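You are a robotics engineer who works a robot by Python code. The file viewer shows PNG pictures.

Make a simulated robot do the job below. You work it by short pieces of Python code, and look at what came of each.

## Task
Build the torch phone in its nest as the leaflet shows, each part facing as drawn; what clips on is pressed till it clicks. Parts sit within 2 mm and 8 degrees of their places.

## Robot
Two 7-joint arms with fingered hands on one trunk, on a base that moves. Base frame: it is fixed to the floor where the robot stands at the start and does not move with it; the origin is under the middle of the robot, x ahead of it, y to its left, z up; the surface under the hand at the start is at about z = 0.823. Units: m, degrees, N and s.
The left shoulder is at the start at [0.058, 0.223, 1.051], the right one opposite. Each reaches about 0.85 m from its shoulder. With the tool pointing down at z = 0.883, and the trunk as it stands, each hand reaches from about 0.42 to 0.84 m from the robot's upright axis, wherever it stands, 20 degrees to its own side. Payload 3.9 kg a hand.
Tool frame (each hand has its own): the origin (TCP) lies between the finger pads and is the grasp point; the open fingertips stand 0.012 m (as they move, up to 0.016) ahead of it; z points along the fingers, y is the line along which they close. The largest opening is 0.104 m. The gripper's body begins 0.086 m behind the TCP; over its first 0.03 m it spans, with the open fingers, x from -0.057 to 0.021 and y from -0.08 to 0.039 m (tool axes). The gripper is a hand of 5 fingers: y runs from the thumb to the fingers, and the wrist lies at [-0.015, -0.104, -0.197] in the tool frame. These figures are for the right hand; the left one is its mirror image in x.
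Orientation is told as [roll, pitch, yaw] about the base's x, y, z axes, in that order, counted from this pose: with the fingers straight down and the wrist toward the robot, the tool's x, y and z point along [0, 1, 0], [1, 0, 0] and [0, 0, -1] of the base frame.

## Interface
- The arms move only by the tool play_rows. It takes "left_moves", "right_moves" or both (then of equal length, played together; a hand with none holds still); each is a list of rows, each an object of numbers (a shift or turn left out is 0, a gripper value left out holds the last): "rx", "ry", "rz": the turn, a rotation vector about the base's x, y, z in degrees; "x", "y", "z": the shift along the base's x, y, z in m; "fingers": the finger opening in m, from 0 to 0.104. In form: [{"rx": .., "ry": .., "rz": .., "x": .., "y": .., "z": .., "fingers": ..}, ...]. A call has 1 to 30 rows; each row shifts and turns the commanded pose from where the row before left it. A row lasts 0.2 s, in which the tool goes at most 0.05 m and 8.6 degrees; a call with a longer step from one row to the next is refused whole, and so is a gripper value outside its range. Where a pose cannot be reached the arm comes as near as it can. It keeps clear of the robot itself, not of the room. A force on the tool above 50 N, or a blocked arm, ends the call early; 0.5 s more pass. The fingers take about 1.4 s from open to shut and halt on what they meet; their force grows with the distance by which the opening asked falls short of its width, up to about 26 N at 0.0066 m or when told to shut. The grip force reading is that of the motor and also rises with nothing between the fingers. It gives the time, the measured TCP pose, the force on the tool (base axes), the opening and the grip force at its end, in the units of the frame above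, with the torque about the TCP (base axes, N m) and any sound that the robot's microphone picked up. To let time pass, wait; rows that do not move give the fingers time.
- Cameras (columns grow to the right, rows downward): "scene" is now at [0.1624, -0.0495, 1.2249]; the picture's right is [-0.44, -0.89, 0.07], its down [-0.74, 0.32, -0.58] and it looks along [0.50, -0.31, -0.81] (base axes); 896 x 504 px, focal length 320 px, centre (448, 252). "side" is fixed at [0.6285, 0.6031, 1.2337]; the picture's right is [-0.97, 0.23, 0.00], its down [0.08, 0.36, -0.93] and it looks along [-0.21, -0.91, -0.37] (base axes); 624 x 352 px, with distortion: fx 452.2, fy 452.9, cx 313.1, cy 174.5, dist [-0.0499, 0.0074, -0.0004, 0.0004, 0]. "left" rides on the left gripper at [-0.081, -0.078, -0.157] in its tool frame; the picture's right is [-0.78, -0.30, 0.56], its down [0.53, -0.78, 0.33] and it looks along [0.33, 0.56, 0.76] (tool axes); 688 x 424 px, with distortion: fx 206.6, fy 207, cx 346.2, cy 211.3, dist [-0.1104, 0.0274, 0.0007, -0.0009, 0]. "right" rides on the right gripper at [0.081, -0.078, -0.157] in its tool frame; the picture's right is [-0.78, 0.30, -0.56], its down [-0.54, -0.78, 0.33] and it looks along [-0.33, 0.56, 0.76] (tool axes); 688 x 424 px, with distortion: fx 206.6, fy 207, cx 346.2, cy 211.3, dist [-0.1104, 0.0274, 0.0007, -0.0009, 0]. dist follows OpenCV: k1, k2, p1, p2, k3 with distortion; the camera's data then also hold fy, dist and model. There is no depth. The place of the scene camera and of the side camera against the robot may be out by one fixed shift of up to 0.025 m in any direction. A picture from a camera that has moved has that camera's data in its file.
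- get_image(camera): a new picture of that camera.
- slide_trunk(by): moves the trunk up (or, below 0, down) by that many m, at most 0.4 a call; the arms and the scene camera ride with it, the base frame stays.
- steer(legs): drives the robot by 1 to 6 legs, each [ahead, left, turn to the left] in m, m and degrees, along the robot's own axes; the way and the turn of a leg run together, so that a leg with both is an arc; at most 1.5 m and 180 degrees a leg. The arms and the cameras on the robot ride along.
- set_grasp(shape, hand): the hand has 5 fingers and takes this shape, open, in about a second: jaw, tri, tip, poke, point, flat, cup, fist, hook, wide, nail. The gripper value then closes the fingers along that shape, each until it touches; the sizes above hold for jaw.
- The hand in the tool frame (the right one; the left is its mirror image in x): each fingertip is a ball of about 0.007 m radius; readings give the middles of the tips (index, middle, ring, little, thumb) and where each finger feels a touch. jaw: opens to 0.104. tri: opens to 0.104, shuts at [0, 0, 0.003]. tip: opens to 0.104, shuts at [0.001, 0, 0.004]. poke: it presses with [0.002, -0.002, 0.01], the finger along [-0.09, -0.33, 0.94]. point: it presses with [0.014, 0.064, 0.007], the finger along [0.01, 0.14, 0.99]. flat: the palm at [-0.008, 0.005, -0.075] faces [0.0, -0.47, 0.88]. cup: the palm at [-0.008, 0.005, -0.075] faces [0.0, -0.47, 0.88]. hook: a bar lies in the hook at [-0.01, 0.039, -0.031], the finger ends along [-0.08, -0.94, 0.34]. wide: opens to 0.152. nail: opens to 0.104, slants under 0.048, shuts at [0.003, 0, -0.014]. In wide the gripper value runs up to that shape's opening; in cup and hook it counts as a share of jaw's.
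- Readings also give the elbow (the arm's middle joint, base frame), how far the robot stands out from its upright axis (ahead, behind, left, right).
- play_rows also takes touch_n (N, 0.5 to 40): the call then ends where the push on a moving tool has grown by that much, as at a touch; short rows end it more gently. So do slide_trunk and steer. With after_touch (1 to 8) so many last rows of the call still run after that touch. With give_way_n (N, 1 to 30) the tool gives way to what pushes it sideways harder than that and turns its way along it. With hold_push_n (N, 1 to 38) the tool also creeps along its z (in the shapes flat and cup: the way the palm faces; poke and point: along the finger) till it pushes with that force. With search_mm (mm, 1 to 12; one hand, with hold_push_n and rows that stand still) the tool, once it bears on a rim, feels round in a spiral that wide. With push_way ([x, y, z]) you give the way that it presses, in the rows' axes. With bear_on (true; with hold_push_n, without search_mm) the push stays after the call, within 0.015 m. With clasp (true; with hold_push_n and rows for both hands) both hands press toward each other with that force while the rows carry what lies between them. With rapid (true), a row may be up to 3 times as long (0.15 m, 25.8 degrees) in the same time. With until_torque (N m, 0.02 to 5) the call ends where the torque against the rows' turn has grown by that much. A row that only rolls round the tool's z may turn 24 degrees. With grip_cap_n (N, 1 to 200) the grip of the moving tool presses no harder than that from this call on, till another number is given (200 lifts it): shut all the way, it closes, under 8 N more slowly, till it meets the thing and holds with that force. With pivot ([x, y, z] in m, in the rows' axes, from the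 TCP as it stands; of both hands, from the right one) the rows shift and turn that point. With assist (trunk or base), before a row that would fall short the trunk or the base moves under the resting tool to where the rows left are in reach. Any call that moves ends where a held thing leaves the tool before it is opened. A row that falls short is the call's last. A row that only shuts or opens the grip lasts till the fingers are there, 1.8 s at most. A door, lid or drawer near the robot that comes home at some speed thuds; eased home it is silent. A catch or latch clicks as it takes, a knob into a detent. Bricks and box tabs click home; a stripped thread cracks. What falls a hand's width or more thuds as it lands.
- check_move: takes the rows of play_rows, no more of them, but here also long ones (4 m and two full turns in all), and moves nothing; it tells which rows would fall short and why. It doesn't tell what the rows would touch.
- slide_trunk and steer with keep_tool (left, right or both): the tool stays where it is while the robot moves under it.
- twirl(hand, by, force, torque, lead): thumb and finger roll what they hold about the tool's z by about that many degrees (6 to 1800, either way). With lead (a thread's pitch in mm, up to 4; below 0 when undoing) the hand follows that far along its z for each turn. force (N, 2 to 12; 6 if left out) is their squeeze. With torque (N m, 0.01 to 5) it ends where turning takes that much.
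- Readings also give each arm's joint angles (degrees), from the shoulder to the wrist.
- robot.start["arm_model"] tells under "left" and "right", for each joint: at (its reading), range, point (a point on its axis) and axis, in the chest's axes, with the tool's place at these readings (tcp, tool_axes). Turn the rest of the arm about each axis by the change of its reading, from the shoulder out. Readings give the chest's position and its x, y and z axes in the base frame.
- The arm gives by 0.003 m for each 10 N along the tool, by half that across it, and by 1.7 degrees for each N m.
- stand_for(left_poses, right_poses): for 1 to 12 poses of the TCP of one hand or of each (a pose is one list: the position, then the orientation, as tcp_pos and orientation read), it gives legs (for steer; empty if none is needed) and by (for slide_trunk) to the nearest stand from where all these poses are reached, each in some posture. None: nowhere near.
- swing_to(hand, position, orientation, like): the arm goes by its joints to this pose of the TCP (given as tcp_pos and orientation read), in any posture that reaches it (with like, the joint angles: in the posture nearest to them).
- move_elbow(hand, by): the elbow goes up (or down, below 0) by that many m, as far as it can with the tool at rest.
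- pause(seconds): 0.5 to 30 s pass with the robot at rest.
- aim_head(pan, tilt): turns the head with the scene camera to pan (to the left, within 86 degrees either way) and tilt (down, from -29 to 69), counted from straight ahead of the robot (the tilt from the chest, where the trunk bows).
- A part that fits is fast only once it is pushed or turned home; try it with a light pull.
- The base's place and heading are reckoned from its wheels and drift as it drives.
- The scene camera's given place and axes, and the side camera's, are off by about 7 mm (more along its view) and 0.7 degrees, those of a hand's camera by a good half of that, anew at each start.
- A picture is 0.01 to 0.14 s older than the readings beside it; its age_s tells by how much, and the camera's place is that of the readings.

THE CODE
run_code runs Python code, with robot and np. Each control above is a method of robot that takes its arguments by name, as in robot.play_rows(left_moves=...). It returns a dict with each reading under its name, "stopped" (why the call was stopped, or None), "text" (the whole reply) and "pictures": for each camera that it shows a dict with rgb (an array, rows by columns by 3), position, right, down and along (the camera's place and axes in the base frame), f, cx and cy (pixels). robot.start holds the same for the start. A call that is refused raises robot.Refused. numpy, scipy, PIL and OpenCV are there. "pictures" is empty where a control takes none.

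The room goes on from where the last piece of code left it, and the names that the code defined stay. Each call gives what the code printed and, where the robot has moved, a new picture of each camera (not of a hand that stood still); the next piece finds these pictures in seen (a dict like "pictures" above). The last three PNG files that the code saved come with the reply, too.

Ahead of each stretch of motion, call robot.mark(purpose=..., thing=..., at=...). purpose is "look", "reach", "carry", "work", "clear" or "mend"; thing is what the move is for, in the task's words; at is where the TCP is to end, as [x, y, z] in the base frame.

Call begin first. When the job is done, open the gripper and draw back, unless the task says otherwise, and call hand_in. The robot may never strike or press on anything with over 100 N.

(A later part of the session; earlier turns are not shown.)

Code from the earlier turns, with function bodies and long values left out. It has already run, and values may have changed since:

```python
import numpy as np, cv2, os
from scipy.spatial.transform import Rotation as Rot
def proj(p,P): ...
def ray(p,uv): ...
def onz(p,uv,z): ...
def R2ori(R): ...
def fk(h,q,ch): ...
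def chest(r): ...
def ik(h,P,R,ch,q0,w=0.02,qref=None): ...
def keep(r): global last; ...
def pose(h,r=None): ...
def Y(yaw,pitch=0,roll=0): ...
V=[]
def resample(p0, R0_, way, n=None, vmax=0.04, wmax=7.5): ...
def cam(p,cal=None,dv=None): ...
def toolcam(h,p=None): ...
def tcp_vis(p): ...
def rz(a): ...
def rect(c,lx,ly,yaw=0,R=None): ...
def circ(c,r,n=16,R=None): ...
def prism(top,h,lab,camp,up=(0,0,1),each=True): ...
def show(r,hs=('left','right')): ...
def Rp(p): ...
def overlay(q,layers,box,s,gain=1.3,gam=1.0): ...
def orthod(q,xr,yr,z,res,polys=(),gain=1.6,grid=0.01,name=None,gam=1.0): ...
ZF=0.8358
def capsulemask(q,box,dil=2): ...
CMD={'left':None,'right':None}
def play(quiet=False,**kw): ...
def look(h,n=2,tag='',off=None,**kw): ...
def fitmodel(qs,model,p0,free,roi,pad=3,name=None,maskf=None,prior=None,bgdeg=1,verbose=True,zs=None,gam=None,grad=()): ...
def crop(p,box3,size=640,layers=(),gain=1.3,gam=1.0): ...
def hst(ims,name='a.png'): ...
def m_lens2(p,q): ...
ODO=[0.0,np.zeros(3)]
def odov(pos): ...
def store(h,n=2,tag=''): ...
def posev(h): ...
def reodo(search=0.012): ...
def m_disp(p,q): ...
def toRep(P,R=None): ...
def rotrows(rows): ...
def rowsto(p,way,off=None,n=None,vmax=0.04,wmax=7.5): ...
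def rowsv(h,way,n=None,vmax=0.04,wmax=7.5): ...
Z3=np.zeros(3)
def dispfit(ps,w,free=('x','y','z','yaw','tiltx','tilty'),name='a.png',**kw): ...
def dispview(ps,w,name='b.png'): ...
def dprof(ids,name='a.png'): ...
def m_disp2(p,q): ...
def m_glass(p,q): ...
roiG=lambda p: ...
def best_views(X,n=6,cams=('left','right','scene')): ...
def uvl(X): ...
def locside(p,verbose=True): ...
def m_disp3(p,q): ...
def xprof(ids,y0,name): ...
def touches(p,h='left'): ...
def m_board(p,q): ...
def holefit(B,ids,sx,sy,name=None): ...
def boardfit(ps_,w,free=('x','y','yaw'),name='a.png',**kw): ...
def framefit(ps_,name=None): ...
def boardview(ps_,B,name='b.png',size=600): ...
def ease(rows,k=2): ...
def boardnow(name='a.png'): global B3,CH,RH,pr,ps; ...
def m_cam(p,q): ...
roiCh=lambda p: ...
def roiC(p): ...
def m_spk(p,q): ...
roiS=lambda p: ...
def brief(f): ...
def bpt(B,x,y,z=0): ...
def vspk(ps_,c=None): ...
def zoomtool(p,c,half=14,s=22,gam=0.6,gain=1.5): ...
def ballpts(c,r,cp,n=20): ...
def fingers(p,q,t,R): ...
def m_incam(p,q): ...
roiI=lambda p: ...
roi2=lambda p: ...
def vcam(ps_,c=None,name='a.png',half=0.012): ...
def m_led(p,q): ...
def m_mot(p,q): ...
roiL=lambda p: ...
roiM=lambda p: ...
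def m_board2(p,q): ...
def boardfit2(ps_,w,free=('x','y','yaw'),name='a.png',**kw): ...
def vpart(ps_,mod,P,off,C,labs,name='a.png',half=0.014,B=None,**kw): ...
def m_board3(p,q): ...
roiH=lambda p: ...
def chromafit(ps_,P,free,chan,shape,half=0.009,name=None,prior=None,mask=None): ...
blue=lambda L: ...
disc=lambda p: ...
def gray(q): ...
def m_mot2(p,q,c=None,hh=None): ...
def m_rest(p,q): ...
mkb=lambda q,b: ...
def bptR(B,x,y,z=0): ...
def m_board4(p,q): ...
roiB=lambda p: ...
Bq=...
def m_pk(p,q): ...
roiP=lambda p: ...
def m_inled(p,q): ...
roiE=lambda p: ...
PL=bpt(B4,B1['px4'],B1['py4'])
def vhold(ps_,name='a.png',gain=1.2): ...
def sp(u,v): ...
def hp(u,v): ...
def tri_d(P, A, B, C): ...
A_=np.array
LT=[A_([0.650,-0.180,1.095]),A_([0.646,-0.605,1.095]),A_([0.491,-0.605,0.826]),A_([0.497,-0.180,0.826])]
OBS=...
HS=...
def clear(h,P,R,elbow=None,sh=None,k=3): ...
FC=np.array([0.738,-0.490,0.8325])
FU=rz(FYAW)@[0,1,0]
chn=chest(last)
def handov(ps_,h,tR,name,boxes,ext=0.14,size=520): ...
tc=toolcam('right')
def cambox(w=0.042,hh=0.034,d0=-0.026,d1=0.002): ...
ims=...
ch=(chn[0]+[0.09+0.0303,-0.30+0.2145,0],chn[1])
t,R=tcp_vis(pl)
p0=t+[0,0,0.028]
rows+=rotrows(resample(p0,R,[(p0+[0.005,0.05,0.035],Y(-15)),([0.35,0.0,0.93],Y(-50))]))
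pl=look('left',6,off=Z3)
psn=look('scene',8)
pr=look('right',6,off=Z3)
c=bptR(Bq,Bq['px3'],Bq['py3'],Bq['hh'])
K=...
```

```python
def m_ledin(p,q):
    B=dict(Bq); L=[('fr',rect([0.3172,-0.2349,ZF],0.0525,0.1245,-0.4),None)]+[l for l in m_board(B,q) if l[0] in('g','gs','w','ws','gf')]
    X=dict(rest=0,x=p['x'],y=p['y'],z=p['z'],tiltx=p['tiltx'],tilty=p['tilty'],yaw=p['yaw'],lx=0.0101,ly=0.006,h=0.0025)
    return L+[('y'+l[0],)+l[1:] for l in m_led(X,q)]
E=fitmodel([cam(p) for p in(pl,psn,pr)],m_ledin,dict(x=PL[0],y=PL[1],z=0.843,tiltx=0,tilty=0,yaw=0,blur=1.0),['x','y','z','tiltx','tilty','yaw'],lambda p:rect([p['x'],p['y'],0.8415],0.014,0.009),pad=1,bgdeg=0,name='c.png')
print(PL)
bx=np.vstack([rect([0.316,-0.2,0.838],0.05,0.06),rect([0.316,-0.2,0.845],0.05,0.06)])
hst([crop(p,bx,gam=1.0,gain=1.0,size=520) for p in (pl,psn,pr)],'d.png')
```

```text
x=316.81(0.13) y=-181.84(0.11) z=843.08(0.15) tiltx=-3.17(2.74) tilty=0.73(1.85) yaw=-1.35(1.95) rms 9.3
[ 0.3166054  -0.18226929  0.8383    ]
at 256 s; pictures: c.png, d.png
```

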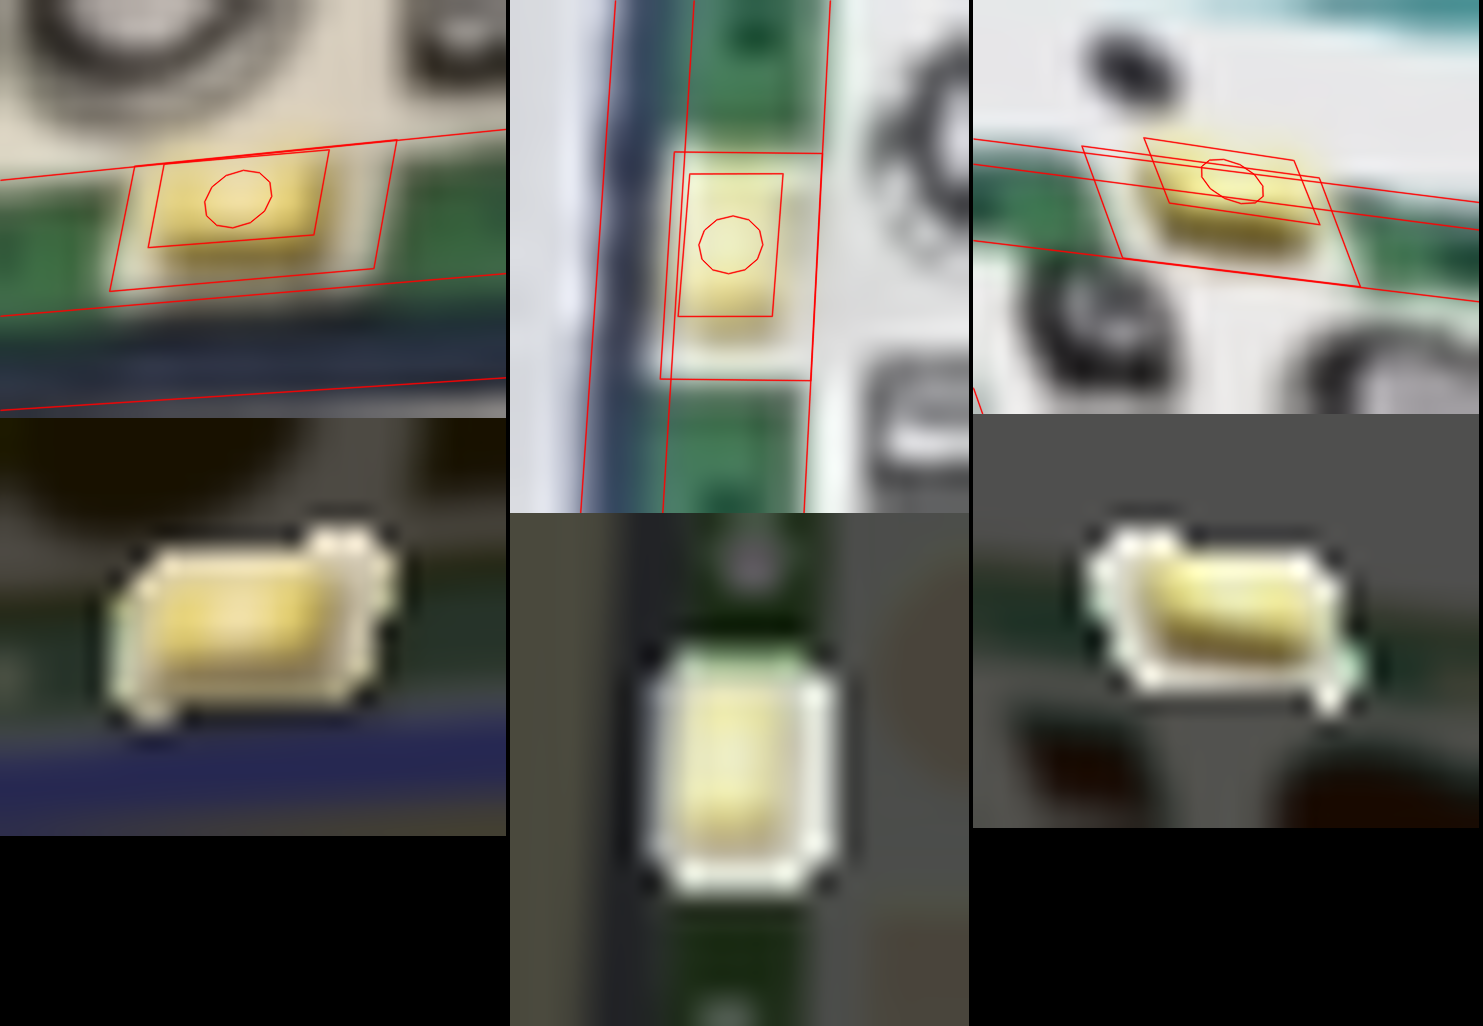

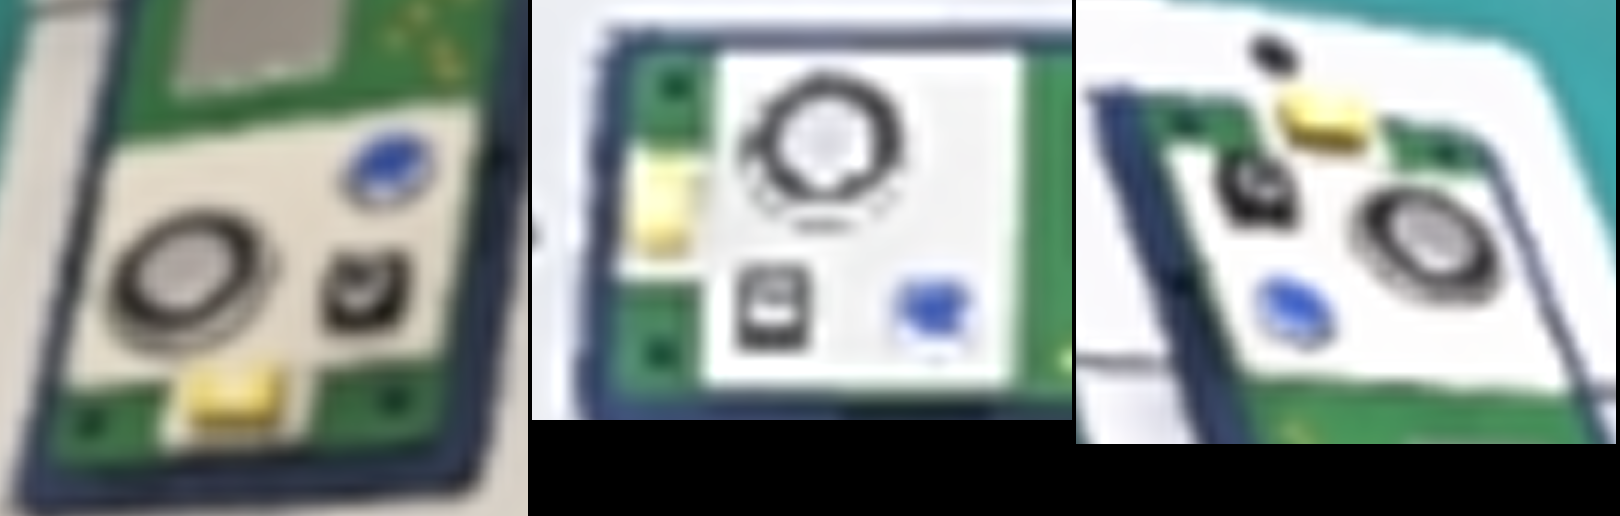

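```python
robot.mark(purpose='reach',thing='mid frame',at=[0.733,-0.532,0.833])
r=keep(robot.set_grasp(shape='tip',hand='right')); print(r['right_fingertips'],r['right_finger_gap'])
r=keep(robot.steer(legs=[[0.12,-0.087,0]])); show(r); print(r['robot x, y, heading'],r['chest position'],r['right_elbow'],r['right_joint angles'])
CMD['left']=CMD['right']=None
psn=reodo(); pr=look('right',2,off=Z3)
```

```text
[[0.0003, 0.0561, 0.0035], [-0.0087, -0.0039, -0.0469], [-0.0251, -0.0068, -0.0565], [-0.0361, -0.009, -0.0616], [0.0012, -0.0573, 0.0023]] 0.0923
t=259.0 stopped=None
 left pos [0.4632, -0.0827, 0.9287] ori [-0.1, -0.3, -49.1] F [-0.3, 0.1, -0.1] meanF None gap 0.0124 grip 0.0
   tips [-0.0032, 0.0123, -0.0129] [-0.0015, -0.0141, -0.0155] touch None
 right pos [0.4189, -0.5437, 0.9199] ori [0.0, 0.0, 40.8] F [-0.3, -0.1, 0.4] meanF None gap 0.0914 grip 0.1
   tips [0.0007, 0.0583, 0.0022] [0.0003, -0.0607, 0.0009] touch None
[0.0886, -0.3036, 0.6] [0.0723, -0.3029, 1.1596] [0.1422, -0.8345, 1.0549] [5.7, 71.4, -4.1, 139.4, 70.9, -66.7, 9.3]
view 255 scene n 33 med 0.10 max 0.58 edges 0 0.00 [-0.1   0.03 -0.71] [3.4 0.1 0.1] ['screwL', 'screwR', 'covhole', 'covgrill', 'simY', 'sd', 'spudL', 'spudR']
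view 255 scene n 33 med 0.10 max 0.58 edges 80 0.09 [-0.1   0.03 -0.72] [3.4 0.1 0.1] ['screwL', 'screwR', 'covhole', 'covgrill', 'simY', 'sd', 'spudL', 'spudR']
odo yaw -0.72 shift at cam [ 3.2 -0.8  0. ]
view 256 right n 23 med 0.14 max 0.32 edges 67 0.09 [-0.05  0.02 -0.57] [ 0.8 -2.2 -0.2] ['screwL', 'screwR', 'simY', 'sd']
  tcp [ 0.4189 -0.5478  0.92  ] [-0.1, -0.06, 40.31] point [ 0.41891 -0.54781  0.91999] vis-cmd [0. 0. 0.]
at 261 s; pictures: scene, right, left, side
```

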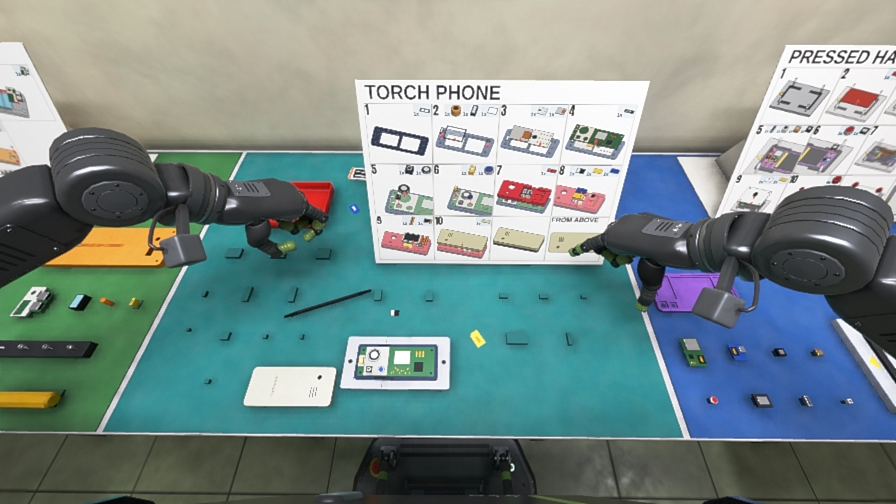

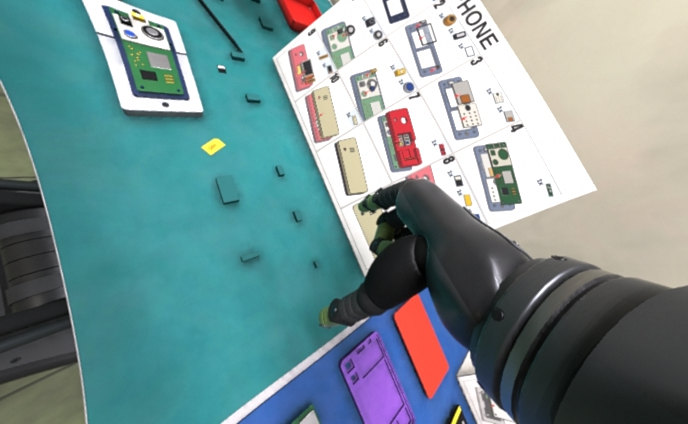

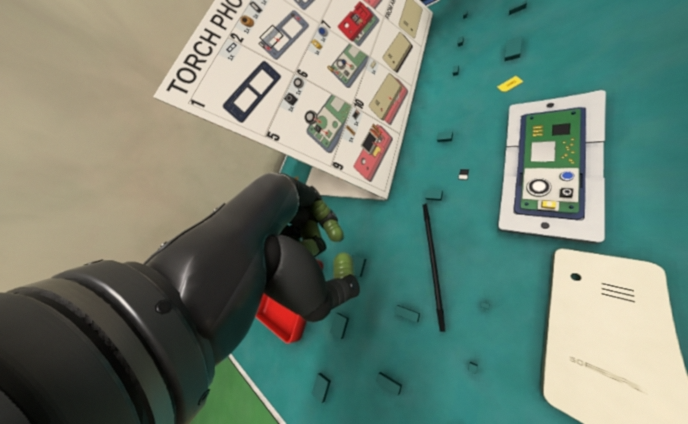

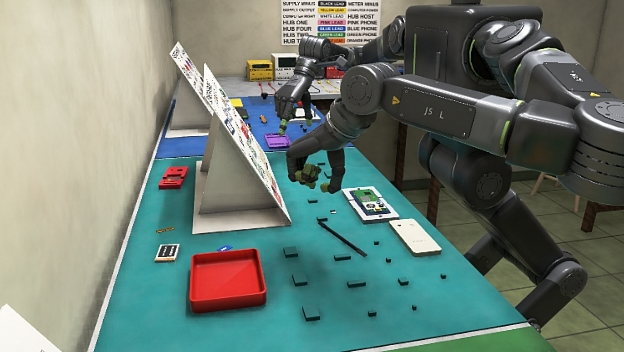

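```python
def tri2(obs):
    Aa=np.zeros((3,3));b=np.zeros(3)
    for q,uv in obs:
        d=ray(q,np.array([uv],float))[0]; d/=np.linalg.norm(d); M=np.eye(3)-np.outer(d,d); Aa+=M; b+=M@q['position']
    return np.linalg.solve(Aa,b)
qa,qb=cam(V[253]),cam(V[255])
print('nb top-left',np.round(tri2([(qa,(797,13.5)),(qb,(786.5,45))]),3))
print('our top-right',np.round(tri2([(qa,(678,41)),(qb,(650,81)),(cam(V[256]),(597,189))]),3))
print('our top-left',np.round(tri2([(qa,(420,39)),(qb,(355,79))]),3))
print('our bottom-right',np.round(onz(qb,np.array([[602,265.]]),0.8236),3), np.round(onz(qa,np.array([[631,215.]]),0.8236),3))
print('nb base back',np.round(onz(qb,np.array([[677,157.]]),0.8236),3),'nb bottom-left',np.round(onz(qa,np.array([[730,179.]]),0.8236),3))
def pathclear(h,rows,verbose=True):
    t,R=posev(h); tr,Rr=pose(h); q=np.array(last[h+'_joint angles']); ch=chest(last); out=[]
    for i,w in enumerate(rows):
        tr=tr+[w.get(k,0) for k in 'xyz']; Rr=Rot.from_rotvec(np.radians([w.get(k,0) for k in('rx','ry','rz')])).as_matrix()@Rr
        q,ep,er=ik(h,tr,Rr,ch,q); _,_,pts,_=fk(h,q,ch); A=rz(ODO[0])
        c=clear(h,A@tr+ODO[1],A@Rr,A@pts[3]+ODO[1],k=2); out.append(c[0][0])
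        if verbose: print(i,np.round(A@tr+ODO[1],3),np.round(q).astype(int),'%.0f'%ep,np.round(pts[3],2),c)
    return out
RF=Y(-1,0,42); PF=FC-0.042*FU
way=[([0.47,-0.675,0.925],Y(18,0,4),0.07),([0.60,-0.705,0.915],Y(3,0,8)),([0.705,-0.685,0.90],Y(-1,0,18)),(PF+[-0.003,-0.065,0.040],Y(-1,0,36))]
rows=rowsto(pr,way,off=Z3,vmax=0.04)
_=pathclear('right',rows); print(robot.check_move(right_moves=rows)['text'])
```

```text
nb top-left [ 0.774 -0.88   1.077]
our top-right [ 0.64  -0.598  1.089]
our top-left [ 0.649 -0.18   1.087]
our bottom-right [[ 0.496 -0.602  0.824]] [[ 0.496 -0.606  0.824]]
nb base back [[ 0.792 -0.856  0.824]] nb bottom-left [[ 0.6   -0.86   0.824]]
0 [ 0.434 -0.584  0.921] [ -4  70   9 135  73 -68   7] 0 [ 0.12 -0.83  1.05] [(61, 'leaflet', 'index'), (70, 'supp2', 'index')]
1 [ 0.449 -0.621  0.923] [ -9  68  16 130  74 -69   6] 0 [ 0.11 -0.83  1.04] [(46, 'leaflet', 'index'), (83, 'supp2', 'PIP')]
2 [ 0.463 -0.657  0.924] [-10  67  20 125  74 -70   6] 0 [ 0.11 -0.83  1.03] [(45, 'leaflet', 'index'), (108, 'supp2', 'PIP')]
3 [ 0.491 -0.679  0.923] [ -3  68  14 118  74 -69   8] 0 [ 0.12 -0.83  1.04] [(50, 'leaflet', 'PIP'), (113, 'table', 'thumbIP')]
4 [ 0.529 -0.688  0.92 ] [ 12  65   2 111  70 -71  10] 0 [ 0.16 -0.82  1.02] [(58, 'leaflet', 'PIP'), (110, 'table', 'thumbIP')]
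5 [ 0.568 -0.697  0.917] [ 23  60  -5 103  65 -74  11] 0 [ 0.19 -0.81  1.01] [(82, 'leaflet', 'knuckles'), (107, 'table', 'thumbIP')]
6 [ 0.606 -0.703  0.914] [ 32  55 -10  95  61 -75  11] 0 [ 0.23 -0.79  1.  ] [(92, 'leaflet', 'thumbIP'), (93, 'nb', 'knuckles')]
7 [ 0.645 -0.696  0.909] [ 39  49 -14  86  60 -74   9] 0 [ 0.26 -0.77  0.99] [(64, 'leaflet', 'cam'), (90, 'nb', 'palm')]
8 [ 0.683 -0.689  0.903] [ 45  44 -16  75  59 -73   7] 0 [ 0.29 -0.74  0.99] [(38, 'leaflet', 'cam'), (64, 'wall', 'knuckles')]
9 [ 0.71  -0.669  0.895] [ 49  39 -16  67  60 -71   6] 0 [ 0.31 -0.72  0.99] [(22, 'leaflet', 'cam'), (38, 'wall', 'knuckles')]
10 [ 0.72  -0.633  0.884] [ 48  35 -15  64  63 -68   6] 0 [ 0.32 -0.71  0.98] [(8, 'leaflet', 'cam'), (28, 'wall', 'knuckles')]
11 [ 0.73  -0.596  0.872] [ 48  31 -14  61  66 -66   6] 0 [ 0.33 -0.69  0.97] [(3, 'leaflet', 'cam'), (18, 'wall', 'knuckles')]
every row is in reach
right fingertips at the last pose, as now bent (base frame): [[0.789, -0.586, 0.871], [0.727, -0.623, 0.905], [0.723, -0.641, 0.903], [0.721, -0.653, 0.901], [0.671, -0.587, 0.872]]
at 264 s; pictures: scene, side
```

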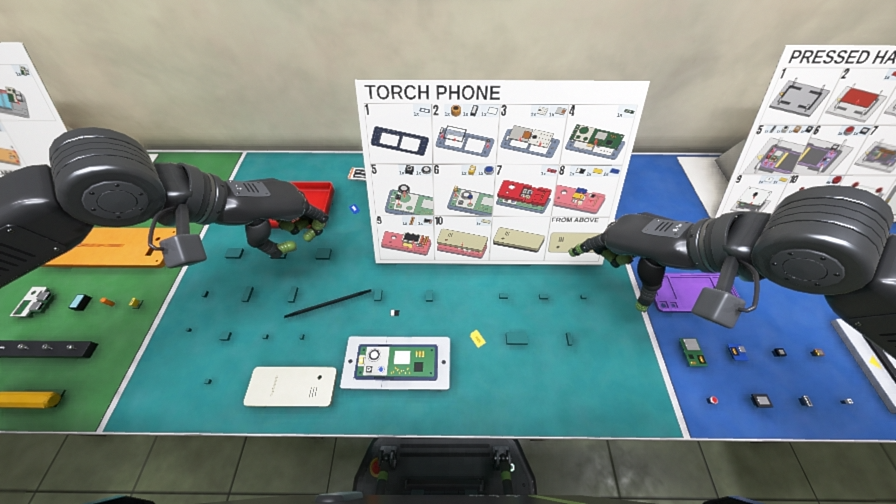

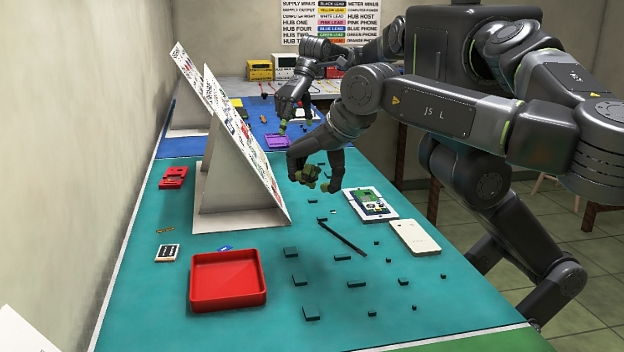

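```python
LT[0][0]=0.651; LT[1][:]=[0.646,-0.603,1.092]
way=[([0.47,-0.675,0.922],Y(18,0,4),0.072),([0.60,-0.705,0.900],Y(3,0,10)),([0.695,-0.68,0.872],Y(0,0,26)),([0.727,-0.60,0.850],Y(-1,0,42))]
rows=rowsto(pr,way,off=Z3,vmax=0.04)
rows=rows[:-1]+ease(rows[-2:])[-2:] if False else rows
c=pathclear('right',rows,verbose=False); print(c)
if min(c)>=12:
    r=play(right_moves=rows+[dict()])
    print(r['right_elbow'],r['right_joint angles'],r['chest position'])
    pr=store('right',6); psn=look('scene',3); sd=locside(store('side',6))
    t,R=tcp_vis(pr); print(np.round(t,4),np.round(R2ori(R),1), np.round(posev('right')[0],4))
    orthod(cam(pr),(0.64,0.84),(-0.62,-0.38),0.834,0.00025,gain=1.5,grid=0.02,name='a.png',gam=0.8)
```

```text
[61, 46, 44, 51, 58, 82, 89, 74, 55, 47, 34, 21]
t=269.2 stopped=None
 right pos [0.7282, -0.592, 0.8507] ori [42.0, 0.3, -0.4] F [-0.6, 0.0, -0.5] meanF None gap 0.0735 grip 0.1
   tips [0.0005, 0.0422, 0.0036] [0.0, -0.0446, 0.0025] touch None
[0.3235, -0.6934, 0.9699] [46.5, 32.6, -16.0, 56.2, 76.4, -61.7, 1.2] [0.0726, -0.3023, 1.1579]
view 258 scene n 34 med 0.09 max 0.56 edges 80 0.13 [-0.09  0.   -0.71] [ 3.3 -0.3 -0.1] ['screwL', 'screwR', 'covhole', 'simY', 'sd', 'spudL', 'spudR']
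view 259 side n 0 med 0.00 max 0.00 edges 80 0.14 [-0.34  0.31  0.13] [6.7 0.2 4.1] []
[ 0.726  -0.5993  0.8488] [42.1  0.3 -1.2] [ 0.7278 -0.5995  0.8507]
at 269 s; pictures: scene, right, side, a.png
```

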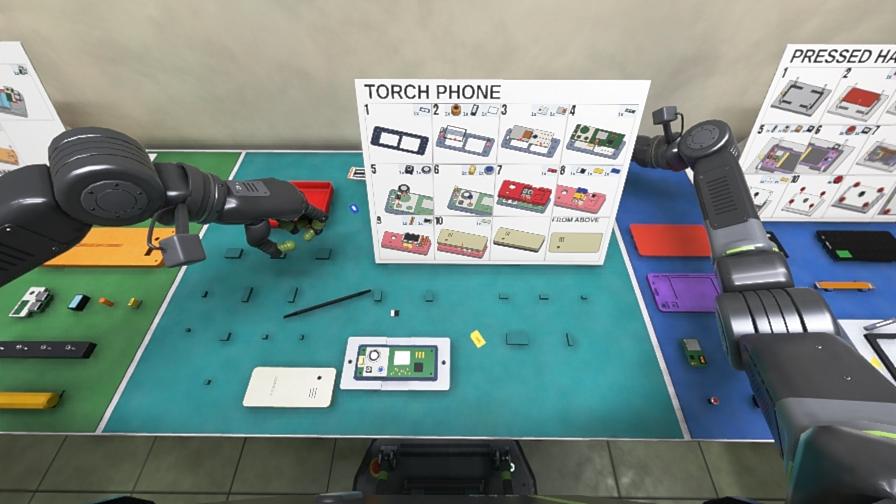

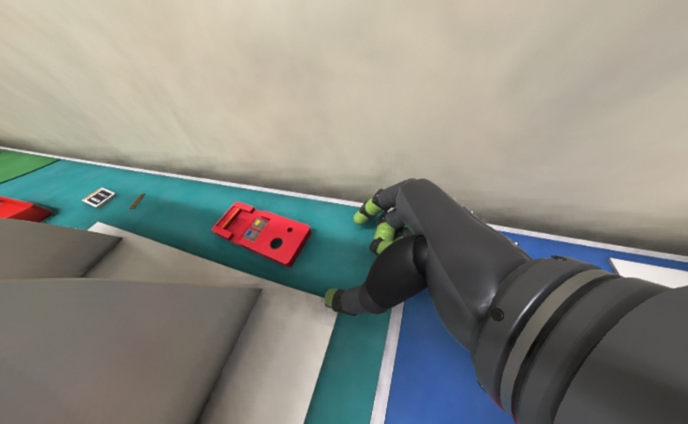

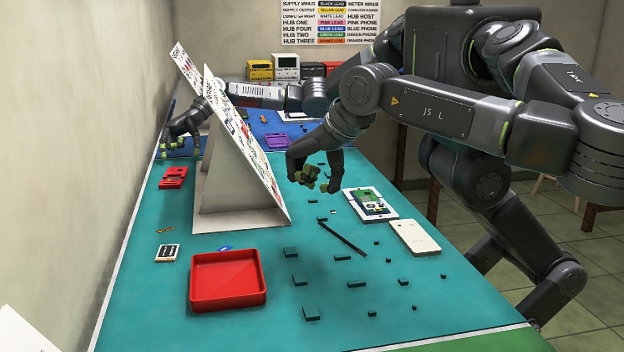

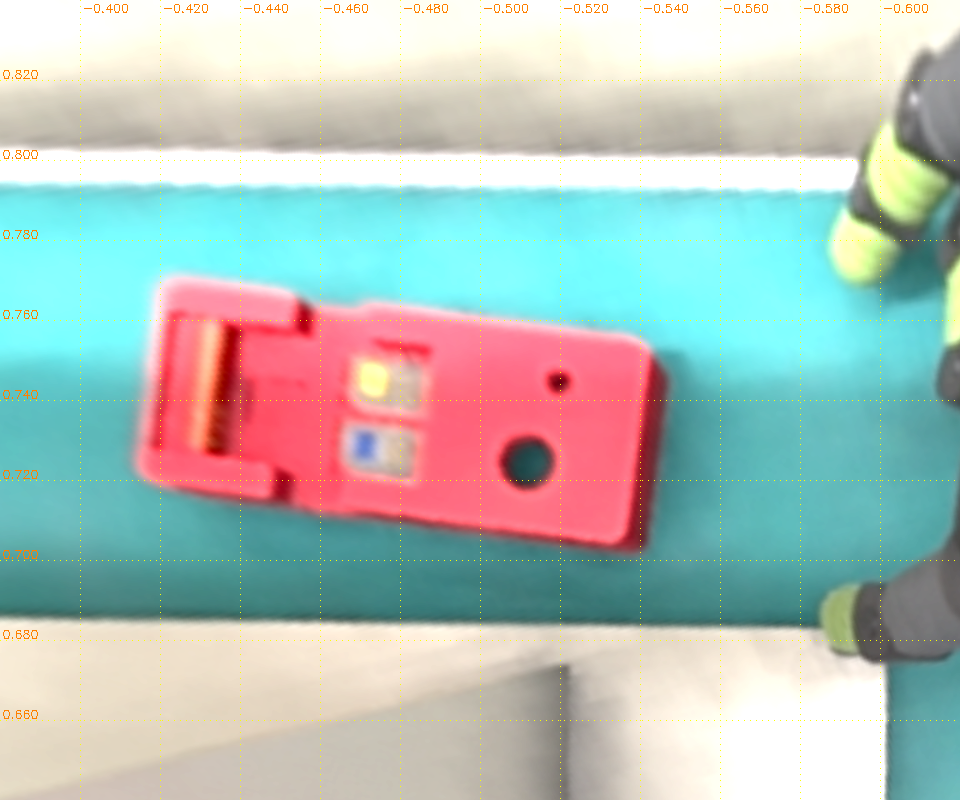

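```python
def rrect(c,lx,ly,r,R,n=4):
    P=[]
    for k,(sx,sy) in enumerate(((1,1),(-1,1),(-1,-1),(1,-1))):
        for a in np.linspace(0,np.pi/2,n)+k*np.pi/2: P.append([sx*(lx/2-r)+r*np.cos(a),sy*(ly/2-r)+r*np.sin(a),0])
    return np.array(c,float)+np.array(P)@R.T
def m_mid(p,q):
    # local frame as it lies in the phone: +y = speaker end
    c=np.array([p['x'],p['y'],p['z']]); R=Rp(p); up=R[:,2]; W=lambda x,y,z=0:c+R@[x,y,z]; cp=q['position']
    top=rrect(c,p['lx'],p['ly'],p['rc'],R); L=prism(top,p['h'],'r',cp,up,each=False)
    for k,nm in(('1','h1'),('2','h2')): L+=[(nm,circ(W(p['hx'+k],p['hy'+k]),p['hr'+k],16,R=R),None)]
    return L
MF=dict(x=0.7375,y=-0.479,z=0.834,yaw=172,lx=0.0523,ly=0.1243,rc=0.006,h=0.0104,hx1=0.0086,hy1=0.0351,hr1=0.0066,hx2=-0.0123,hy2=0.0402,hr2=0.0028,blur=1.0,tiltx=0,tilty=0)
def mk_bay(P):
    def f(q,b):
        c=np.array([P['x'],P['y'],P['z']]); R=Rp(P); m=np.zeros((b[3]-b[1],b[2]-b[0]),np.uint8)
        for poly in(rect(c+R@[0,-0.0245,0],0.041,0.072,R=R),np.vstack([rect(c+R@[0,-0.016,0],0.056,0.022,R=R),rect(c+R@[0,-0.016,-0.007],0.056,0.022,R=R)])):
            cv2.fillConvexPoly(m,cv2.convexHull(np.round((proj(q,poly)-b[:2])*16).astype(np.int32)),1,shift=4)
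        m=m>0
        if q['cam'] in('left','right'): m|=capsulemask(q,b,1)
        return m
    return f
roiF=lambda p:np.vstack([rect([p['x'],p['y'],p['z']],p['lx'],p['ly'],R=Rp(p)),rect([p['x'],p['y'],p['z']-p['h']],p['lx'],p['ly'],R=Rp(p))])
def m_mid0(p,q): return m_mid(dict(p,h=p['z']-0.8236),q)
MF1=fitmodel([cam(pr)],m_mid0,MF,['x','y','z','yaw','lx','ly','hx1','hy1','hr1','hx2','hy2','hr2','rc'],roiF,pad=3,name='a.png',maskf=mk_bay(MF),bgdeg=2,zs=8)
FC=np.array([MF1['x'],MF1['y'],0.8325]); FU=-rz(MF1['yaw'])@[0,1,0]
OBS['supp2']=[(A_([0.677,-0.520,0.826]),A_([0.495,-0.520,0.826]),A_([0.622,-0.520,1.05]))]
HS[0]=('thumb',[0,-0.04,0.002],.009); HS[1]=('thumbIP',[0,-0.042,-0.02],.010); HS[2]=('thumbmid',[0,-0.042,-0.055],.016)
qR=np.array(last['right_joint angles']); ch=chest(last); A=rz(ODO[0])
for s_ in(0.042,0.047):
  for yaw in(-4,0,3):
    for rho in(42,47):
        P=FC-s_*FU; R=Y(yaw,0,rho)
        q,ep,er=ik('right',A.T@(P-ODO[1]),A.T@R,ch,qR); _,_,pts,_=fk('right',q,ch)
        print(s_,yaw,rho,'%.0f'%ep,clear('right',P,R,A@pts[3]+ODO[1],k=4))
print(last['right_fingertips'])
```

```text
x=737.08(0.11) y=-478.97(0.19) z=834.63(0.22) yaw=172.40(0.05) lx=51.09(0.10) ly=122.28(0.21) hx1=8.35(0.09) hy1=34.61(0.11) hr1=7.26(0.06) hx2=-12.36(0.12) hy2=39.77(0.14) hr2=3.17(0.10) rc=4.19(0.25) rms 9.1
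0.042 -4 42 0 [(7, 'supp2', 'thumb'), (10, 'leaflet', 'fore0.1'), (14, 'table', 'thumbIP'), (18, 'wall', 'PIP')]
0.042 -4 47 0 [(7, 'supp2', 'thumb'), (8, 'table', 'little'), (15, 'leaflet', 'cam'), (18, 'wall', 'PIP')]
0.042 0 42 0 [(6, 'supp2', 'thumb'), (14, 'table', 'thumbIP'), (15, 'wall', 'knuckles'), (16, 'leaflet', 'cam')]
0.042 0 47 0 [(6, 'supp2', 'thumb'), (8, 'table', 'little'), (15, 'wall', 'knuckles'), (18, 'leaflet', 'cam')]
0.042 3 42 0 [(6, 'supp2', 'thumb'), (12, 'wall', 'knuckles'), (14, 'table', 'thumbIP'), (18, 'leaflet', 'cam')]
0.042 3 47 0 [(6, 'supp2', 'thumb'), (8, 'table', 'little'), (12, 'wall', 'knuckles'), (21, 'leaflet', 'cam')]
0.047 -4 42 0 [(6, 'supp2', 'thumb'), (13, 'leaflet', 'cam'), (14, 'table', 'thumbIP'), (19, 'wall', 'PIP')]
0.047 -4 47 0 [(6, 'supp2', 'thumb'), (8, 'table', 'little'), (14, 'leaflet', 'cam'), (19, 'wall', 'PIP')]
0.047 0 42 0 [(6, 'supp2', 'thumb'), (14, 'table', 'thumbIP'), (15, 'leaflet', 'cam'), (16, 'wall', 'knuckles')]
0.047 0 47 0 [(6, 'supp2', 'thumb'), (8, 'table', 'little'), (16, 'wall', 'knuckles'), (18, 'leaflet', 'cam')]
0.047 3 42 0 [(7, 'supp2', 'thumb'), (13, 'wall', 'knuckles'), (14, 'table', 'thumbIP'), (18, 'leaflet', 'cam')]
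0.047 3 47 0 [(7, 'supp2', 'thumb'), (8, 'table', 'little'), (12, 'wall', 'knuckles'), (21, 'leaflet', 'cam')]
[[0.0005, 0.0422, 0.0036], [-0.0087, -0.0039, -0.0469], [-0.0251, -0.0068, -0.0565], [-0.0353, -0.0077, -0.0617], [0.0, -0.0446, 0.0025]]
at 269 s; pictures: a.png
```

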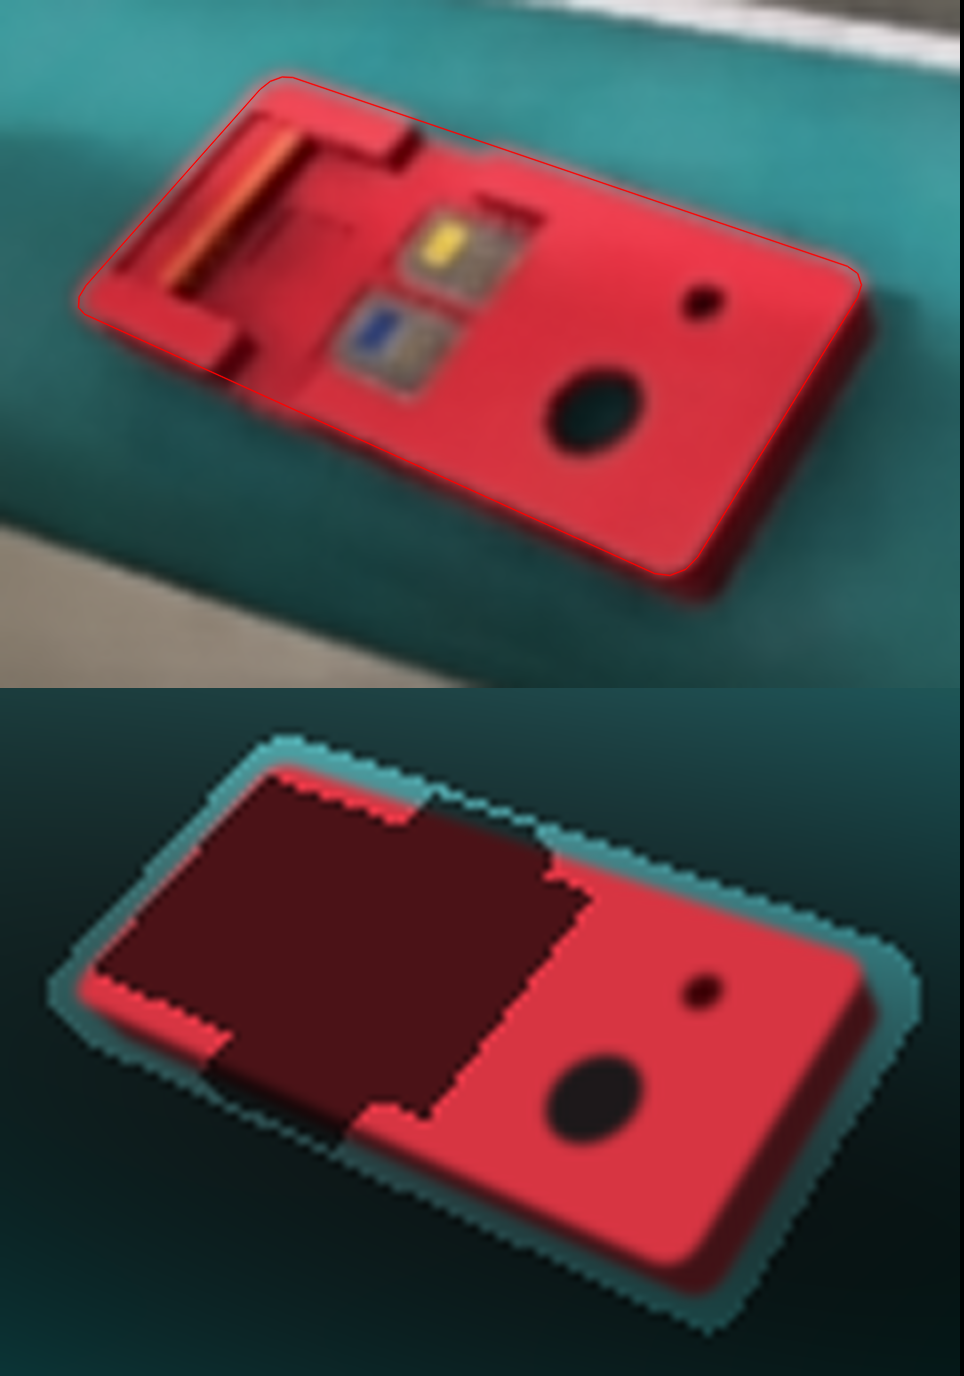

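```python
cp=cam(pr)['position']; cF=cp+(np.array([MF1['x'],MF1['y'],MF1['z']])-cp)*1.014; print(cF)
t,R=tcp_vis(pr); dzv=posev('right')[0][2]-t[2]; print('z offset',dzv)
FU=-rz(MF1['yaw'])@[0,1,0]; PF=cF-0.046*FU; PF[2]=0.8385-dzv; RF=Y(-2.5,0,43); print(PF)
way=[(PF+[-0.002,-0.030,0.003],RF,0.066),(PF+[0.001,0,0],RF)]
rows=ease(rowsto(pr,way,off=Z3,vmax=0.02))+[dict()]
print(pathclear('right',rows,verbose=False))
r=play(right_moves=rows,touch_n=4)
pr=store('right',5); psn=look('scene',2)
MF2=dict(MF1,lx=0.052,ly=0.124,hx1=0.0085,hy1=0.0351,hr1=0.00736,hx2=-0.0125,hy2=0.0403,hr2=0.0032,h=0.0111,x=cF[0],y=cF[1],z=cF[2])
def mk2(P):
    f=mk_bay(P); return lambda q,b:f(q,b)|(handmask2(q,b))
def handmask2(q,b):
    im=q['rgbf'][b[1]:b[3],b[0]:b[2]]; g=(np.ptp(im,axis=2)<14)&(im.mean(2)>20)
    g=cv2.morphologyEx(g.astype(np.uint8),cv2.MORPH_OPEN,np.ones((5,5),np.uint8))
    return cv2.dilate(g,np.ones((3,3),np.uint8))>0
MF2=fitmodel([cam(pr)],m_mid,MF2,['x','y','z','yaw'],roiF,pad=3,name='a.png',maskf=mk2(MF2),bgdeg=2,zs=6)
t,R=tcp_vis(pr); c=np.array([MF2['x'],MF2['y'],MF2['z']]); Rm=Rp(MF2)
for k in(0,4): print('tip in frame axes',np.round(Rm.T@(t+R@last['right_fingertips'][k]-c)*1e3,1))
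```

```text
[ 0.73836279 -0.47672325  0.83193585]
z offset 0.0019221105579523279
[ 0.73227509 -0.52231865  0.83657789]
[20, 15, 10, 12, 12, 11, 11]
t=272.9 stopped=None
 right pos [0.7334, -0.5132, 0.8371] ori [42.9, 0.0, -1.4] F [0.5, 0.2, 0.2] meanF None gap 0.0669 grip 0.0
   tips [-0.0001, 0.0402, 0.0043] [0.0001, -0.0404, 0.0032] touch None
view 261 scene n 34 med 0.08 max 0.60 edges 80 0.12 [-0.08 -0.01 -0.71] [ 3.3 -0.2 -0.2] ['screwL', 'screwR', 'covhole', 'simY', 'sd', 'spudL', 'spudR']
x=738.95(0.15) y=-475.79(0.14) z=830.69(0.32) yaw=173.00(0.09) rms 18.9
tip in frame axes [-39.2  39.2   2.9]
tip in frame axes [41.  46.6  3.8]
at 273 s; pictures: scene, right, side, a.png
```

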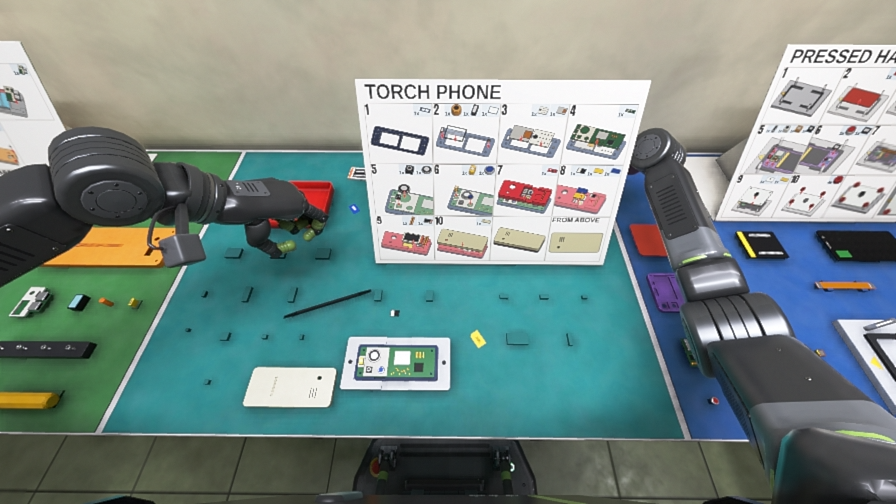

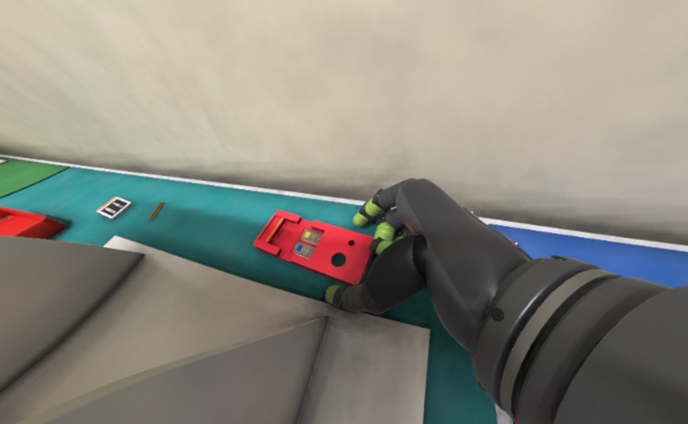

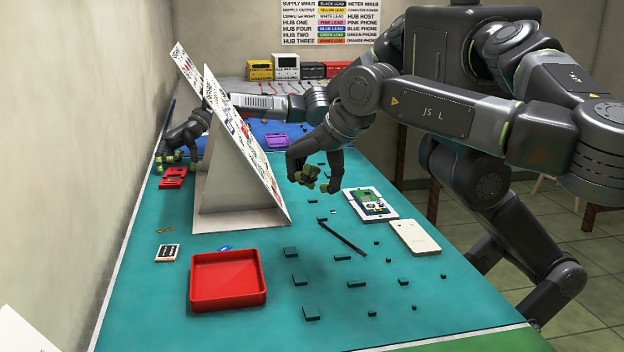

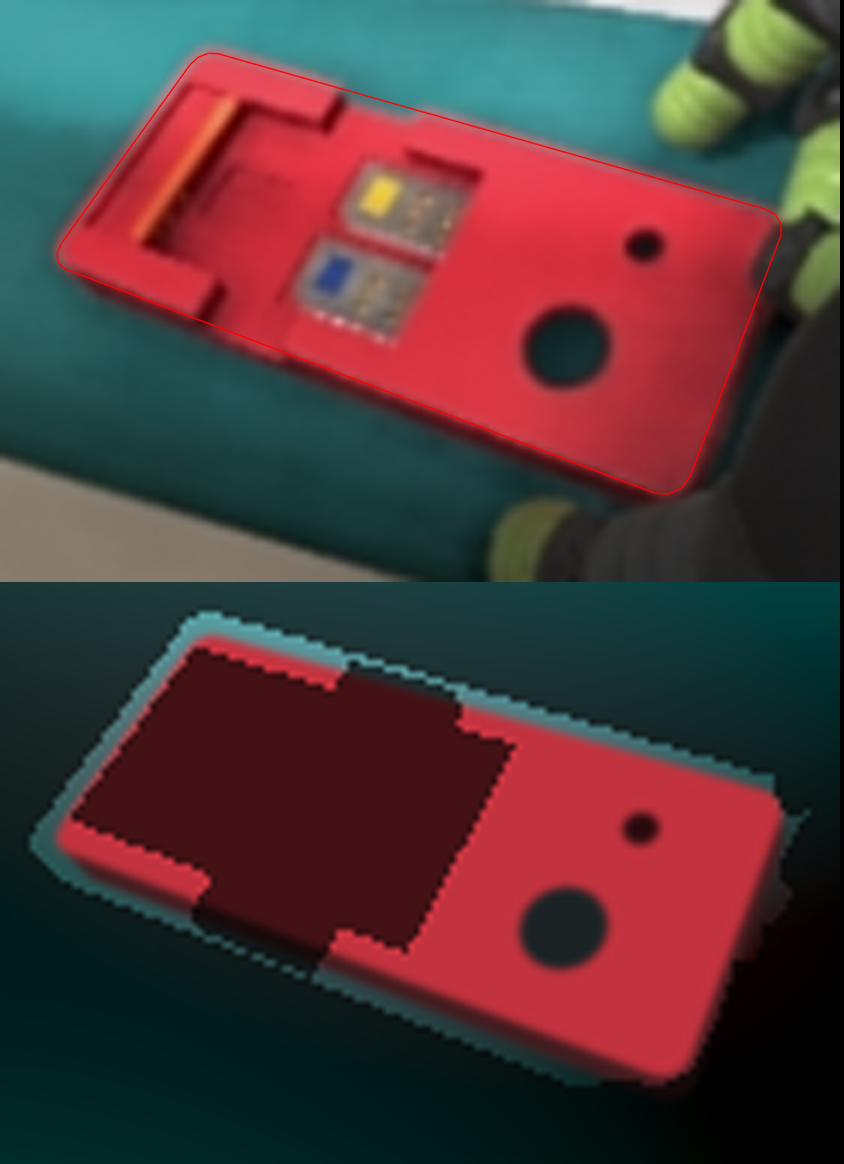

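```python
r=play(right_moves=[dict(fingers=0.059,x=-0.0005)]+[dict(z=-0.0012)]*7+[dict()],touch_n=2.0)
pr=store('right',3); t,R=tcp_vis(pr); print(np.round(t,4),touches(pr,'right'))
MF2=fitmodel([cam(pr)],m_mid,MF2,['x','y','z','yaw'],roiF,pad=3,name='a.png',maskf=mk2(MF2),bgdeg=2,zs=6)
c=np.array([MF2['x'],MF2['y'],MF2['z']]); Rm=Rp(MF2)
for k in(0,4): print('tip in frame axes',np.round(Rm.T@(t+R@last['right_fingertips'][k]-c)*1e3,1))
```

```text
t=275.0 stopped=stopped in row 6 (right hand): the force on the tool changed by as much as was asked; the commanded pose now lies on the row's line, as far along as the tool got
 right pos [0.7324, -0.5138, 0.8346] ori [42.9, 0.0, -1.4] F [0.9, -0.6, 0.2] meanF None gap 0.0603 grip 0.0
   tips [0.0003, 0.0368, 0.0036] [-0.0004, -0.0372, 0.0028] touch [None, None, None, None, [-0.0047, -0.0409, 0.0108]]
 stopped in row 6 (right hand): the force on the tool changed by as much as was asked; the commanded pose now lies on the row's line, as far along as the tool got
[ 0.7333 -0.5212  0.8341] [None, None, None, None, [692.6, -515.8, 822.9]]
x=740.00(0.14) y=-475.83(0.13) z=830.43(0.31) yaw=172.93(0.09) rms 17.8
tip in frame axes [-35.4  40.1   1.3]
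tip in frame axes [38.2 47.5  1.3]
at 275 s; pictures: scene, right, side, a.png
```

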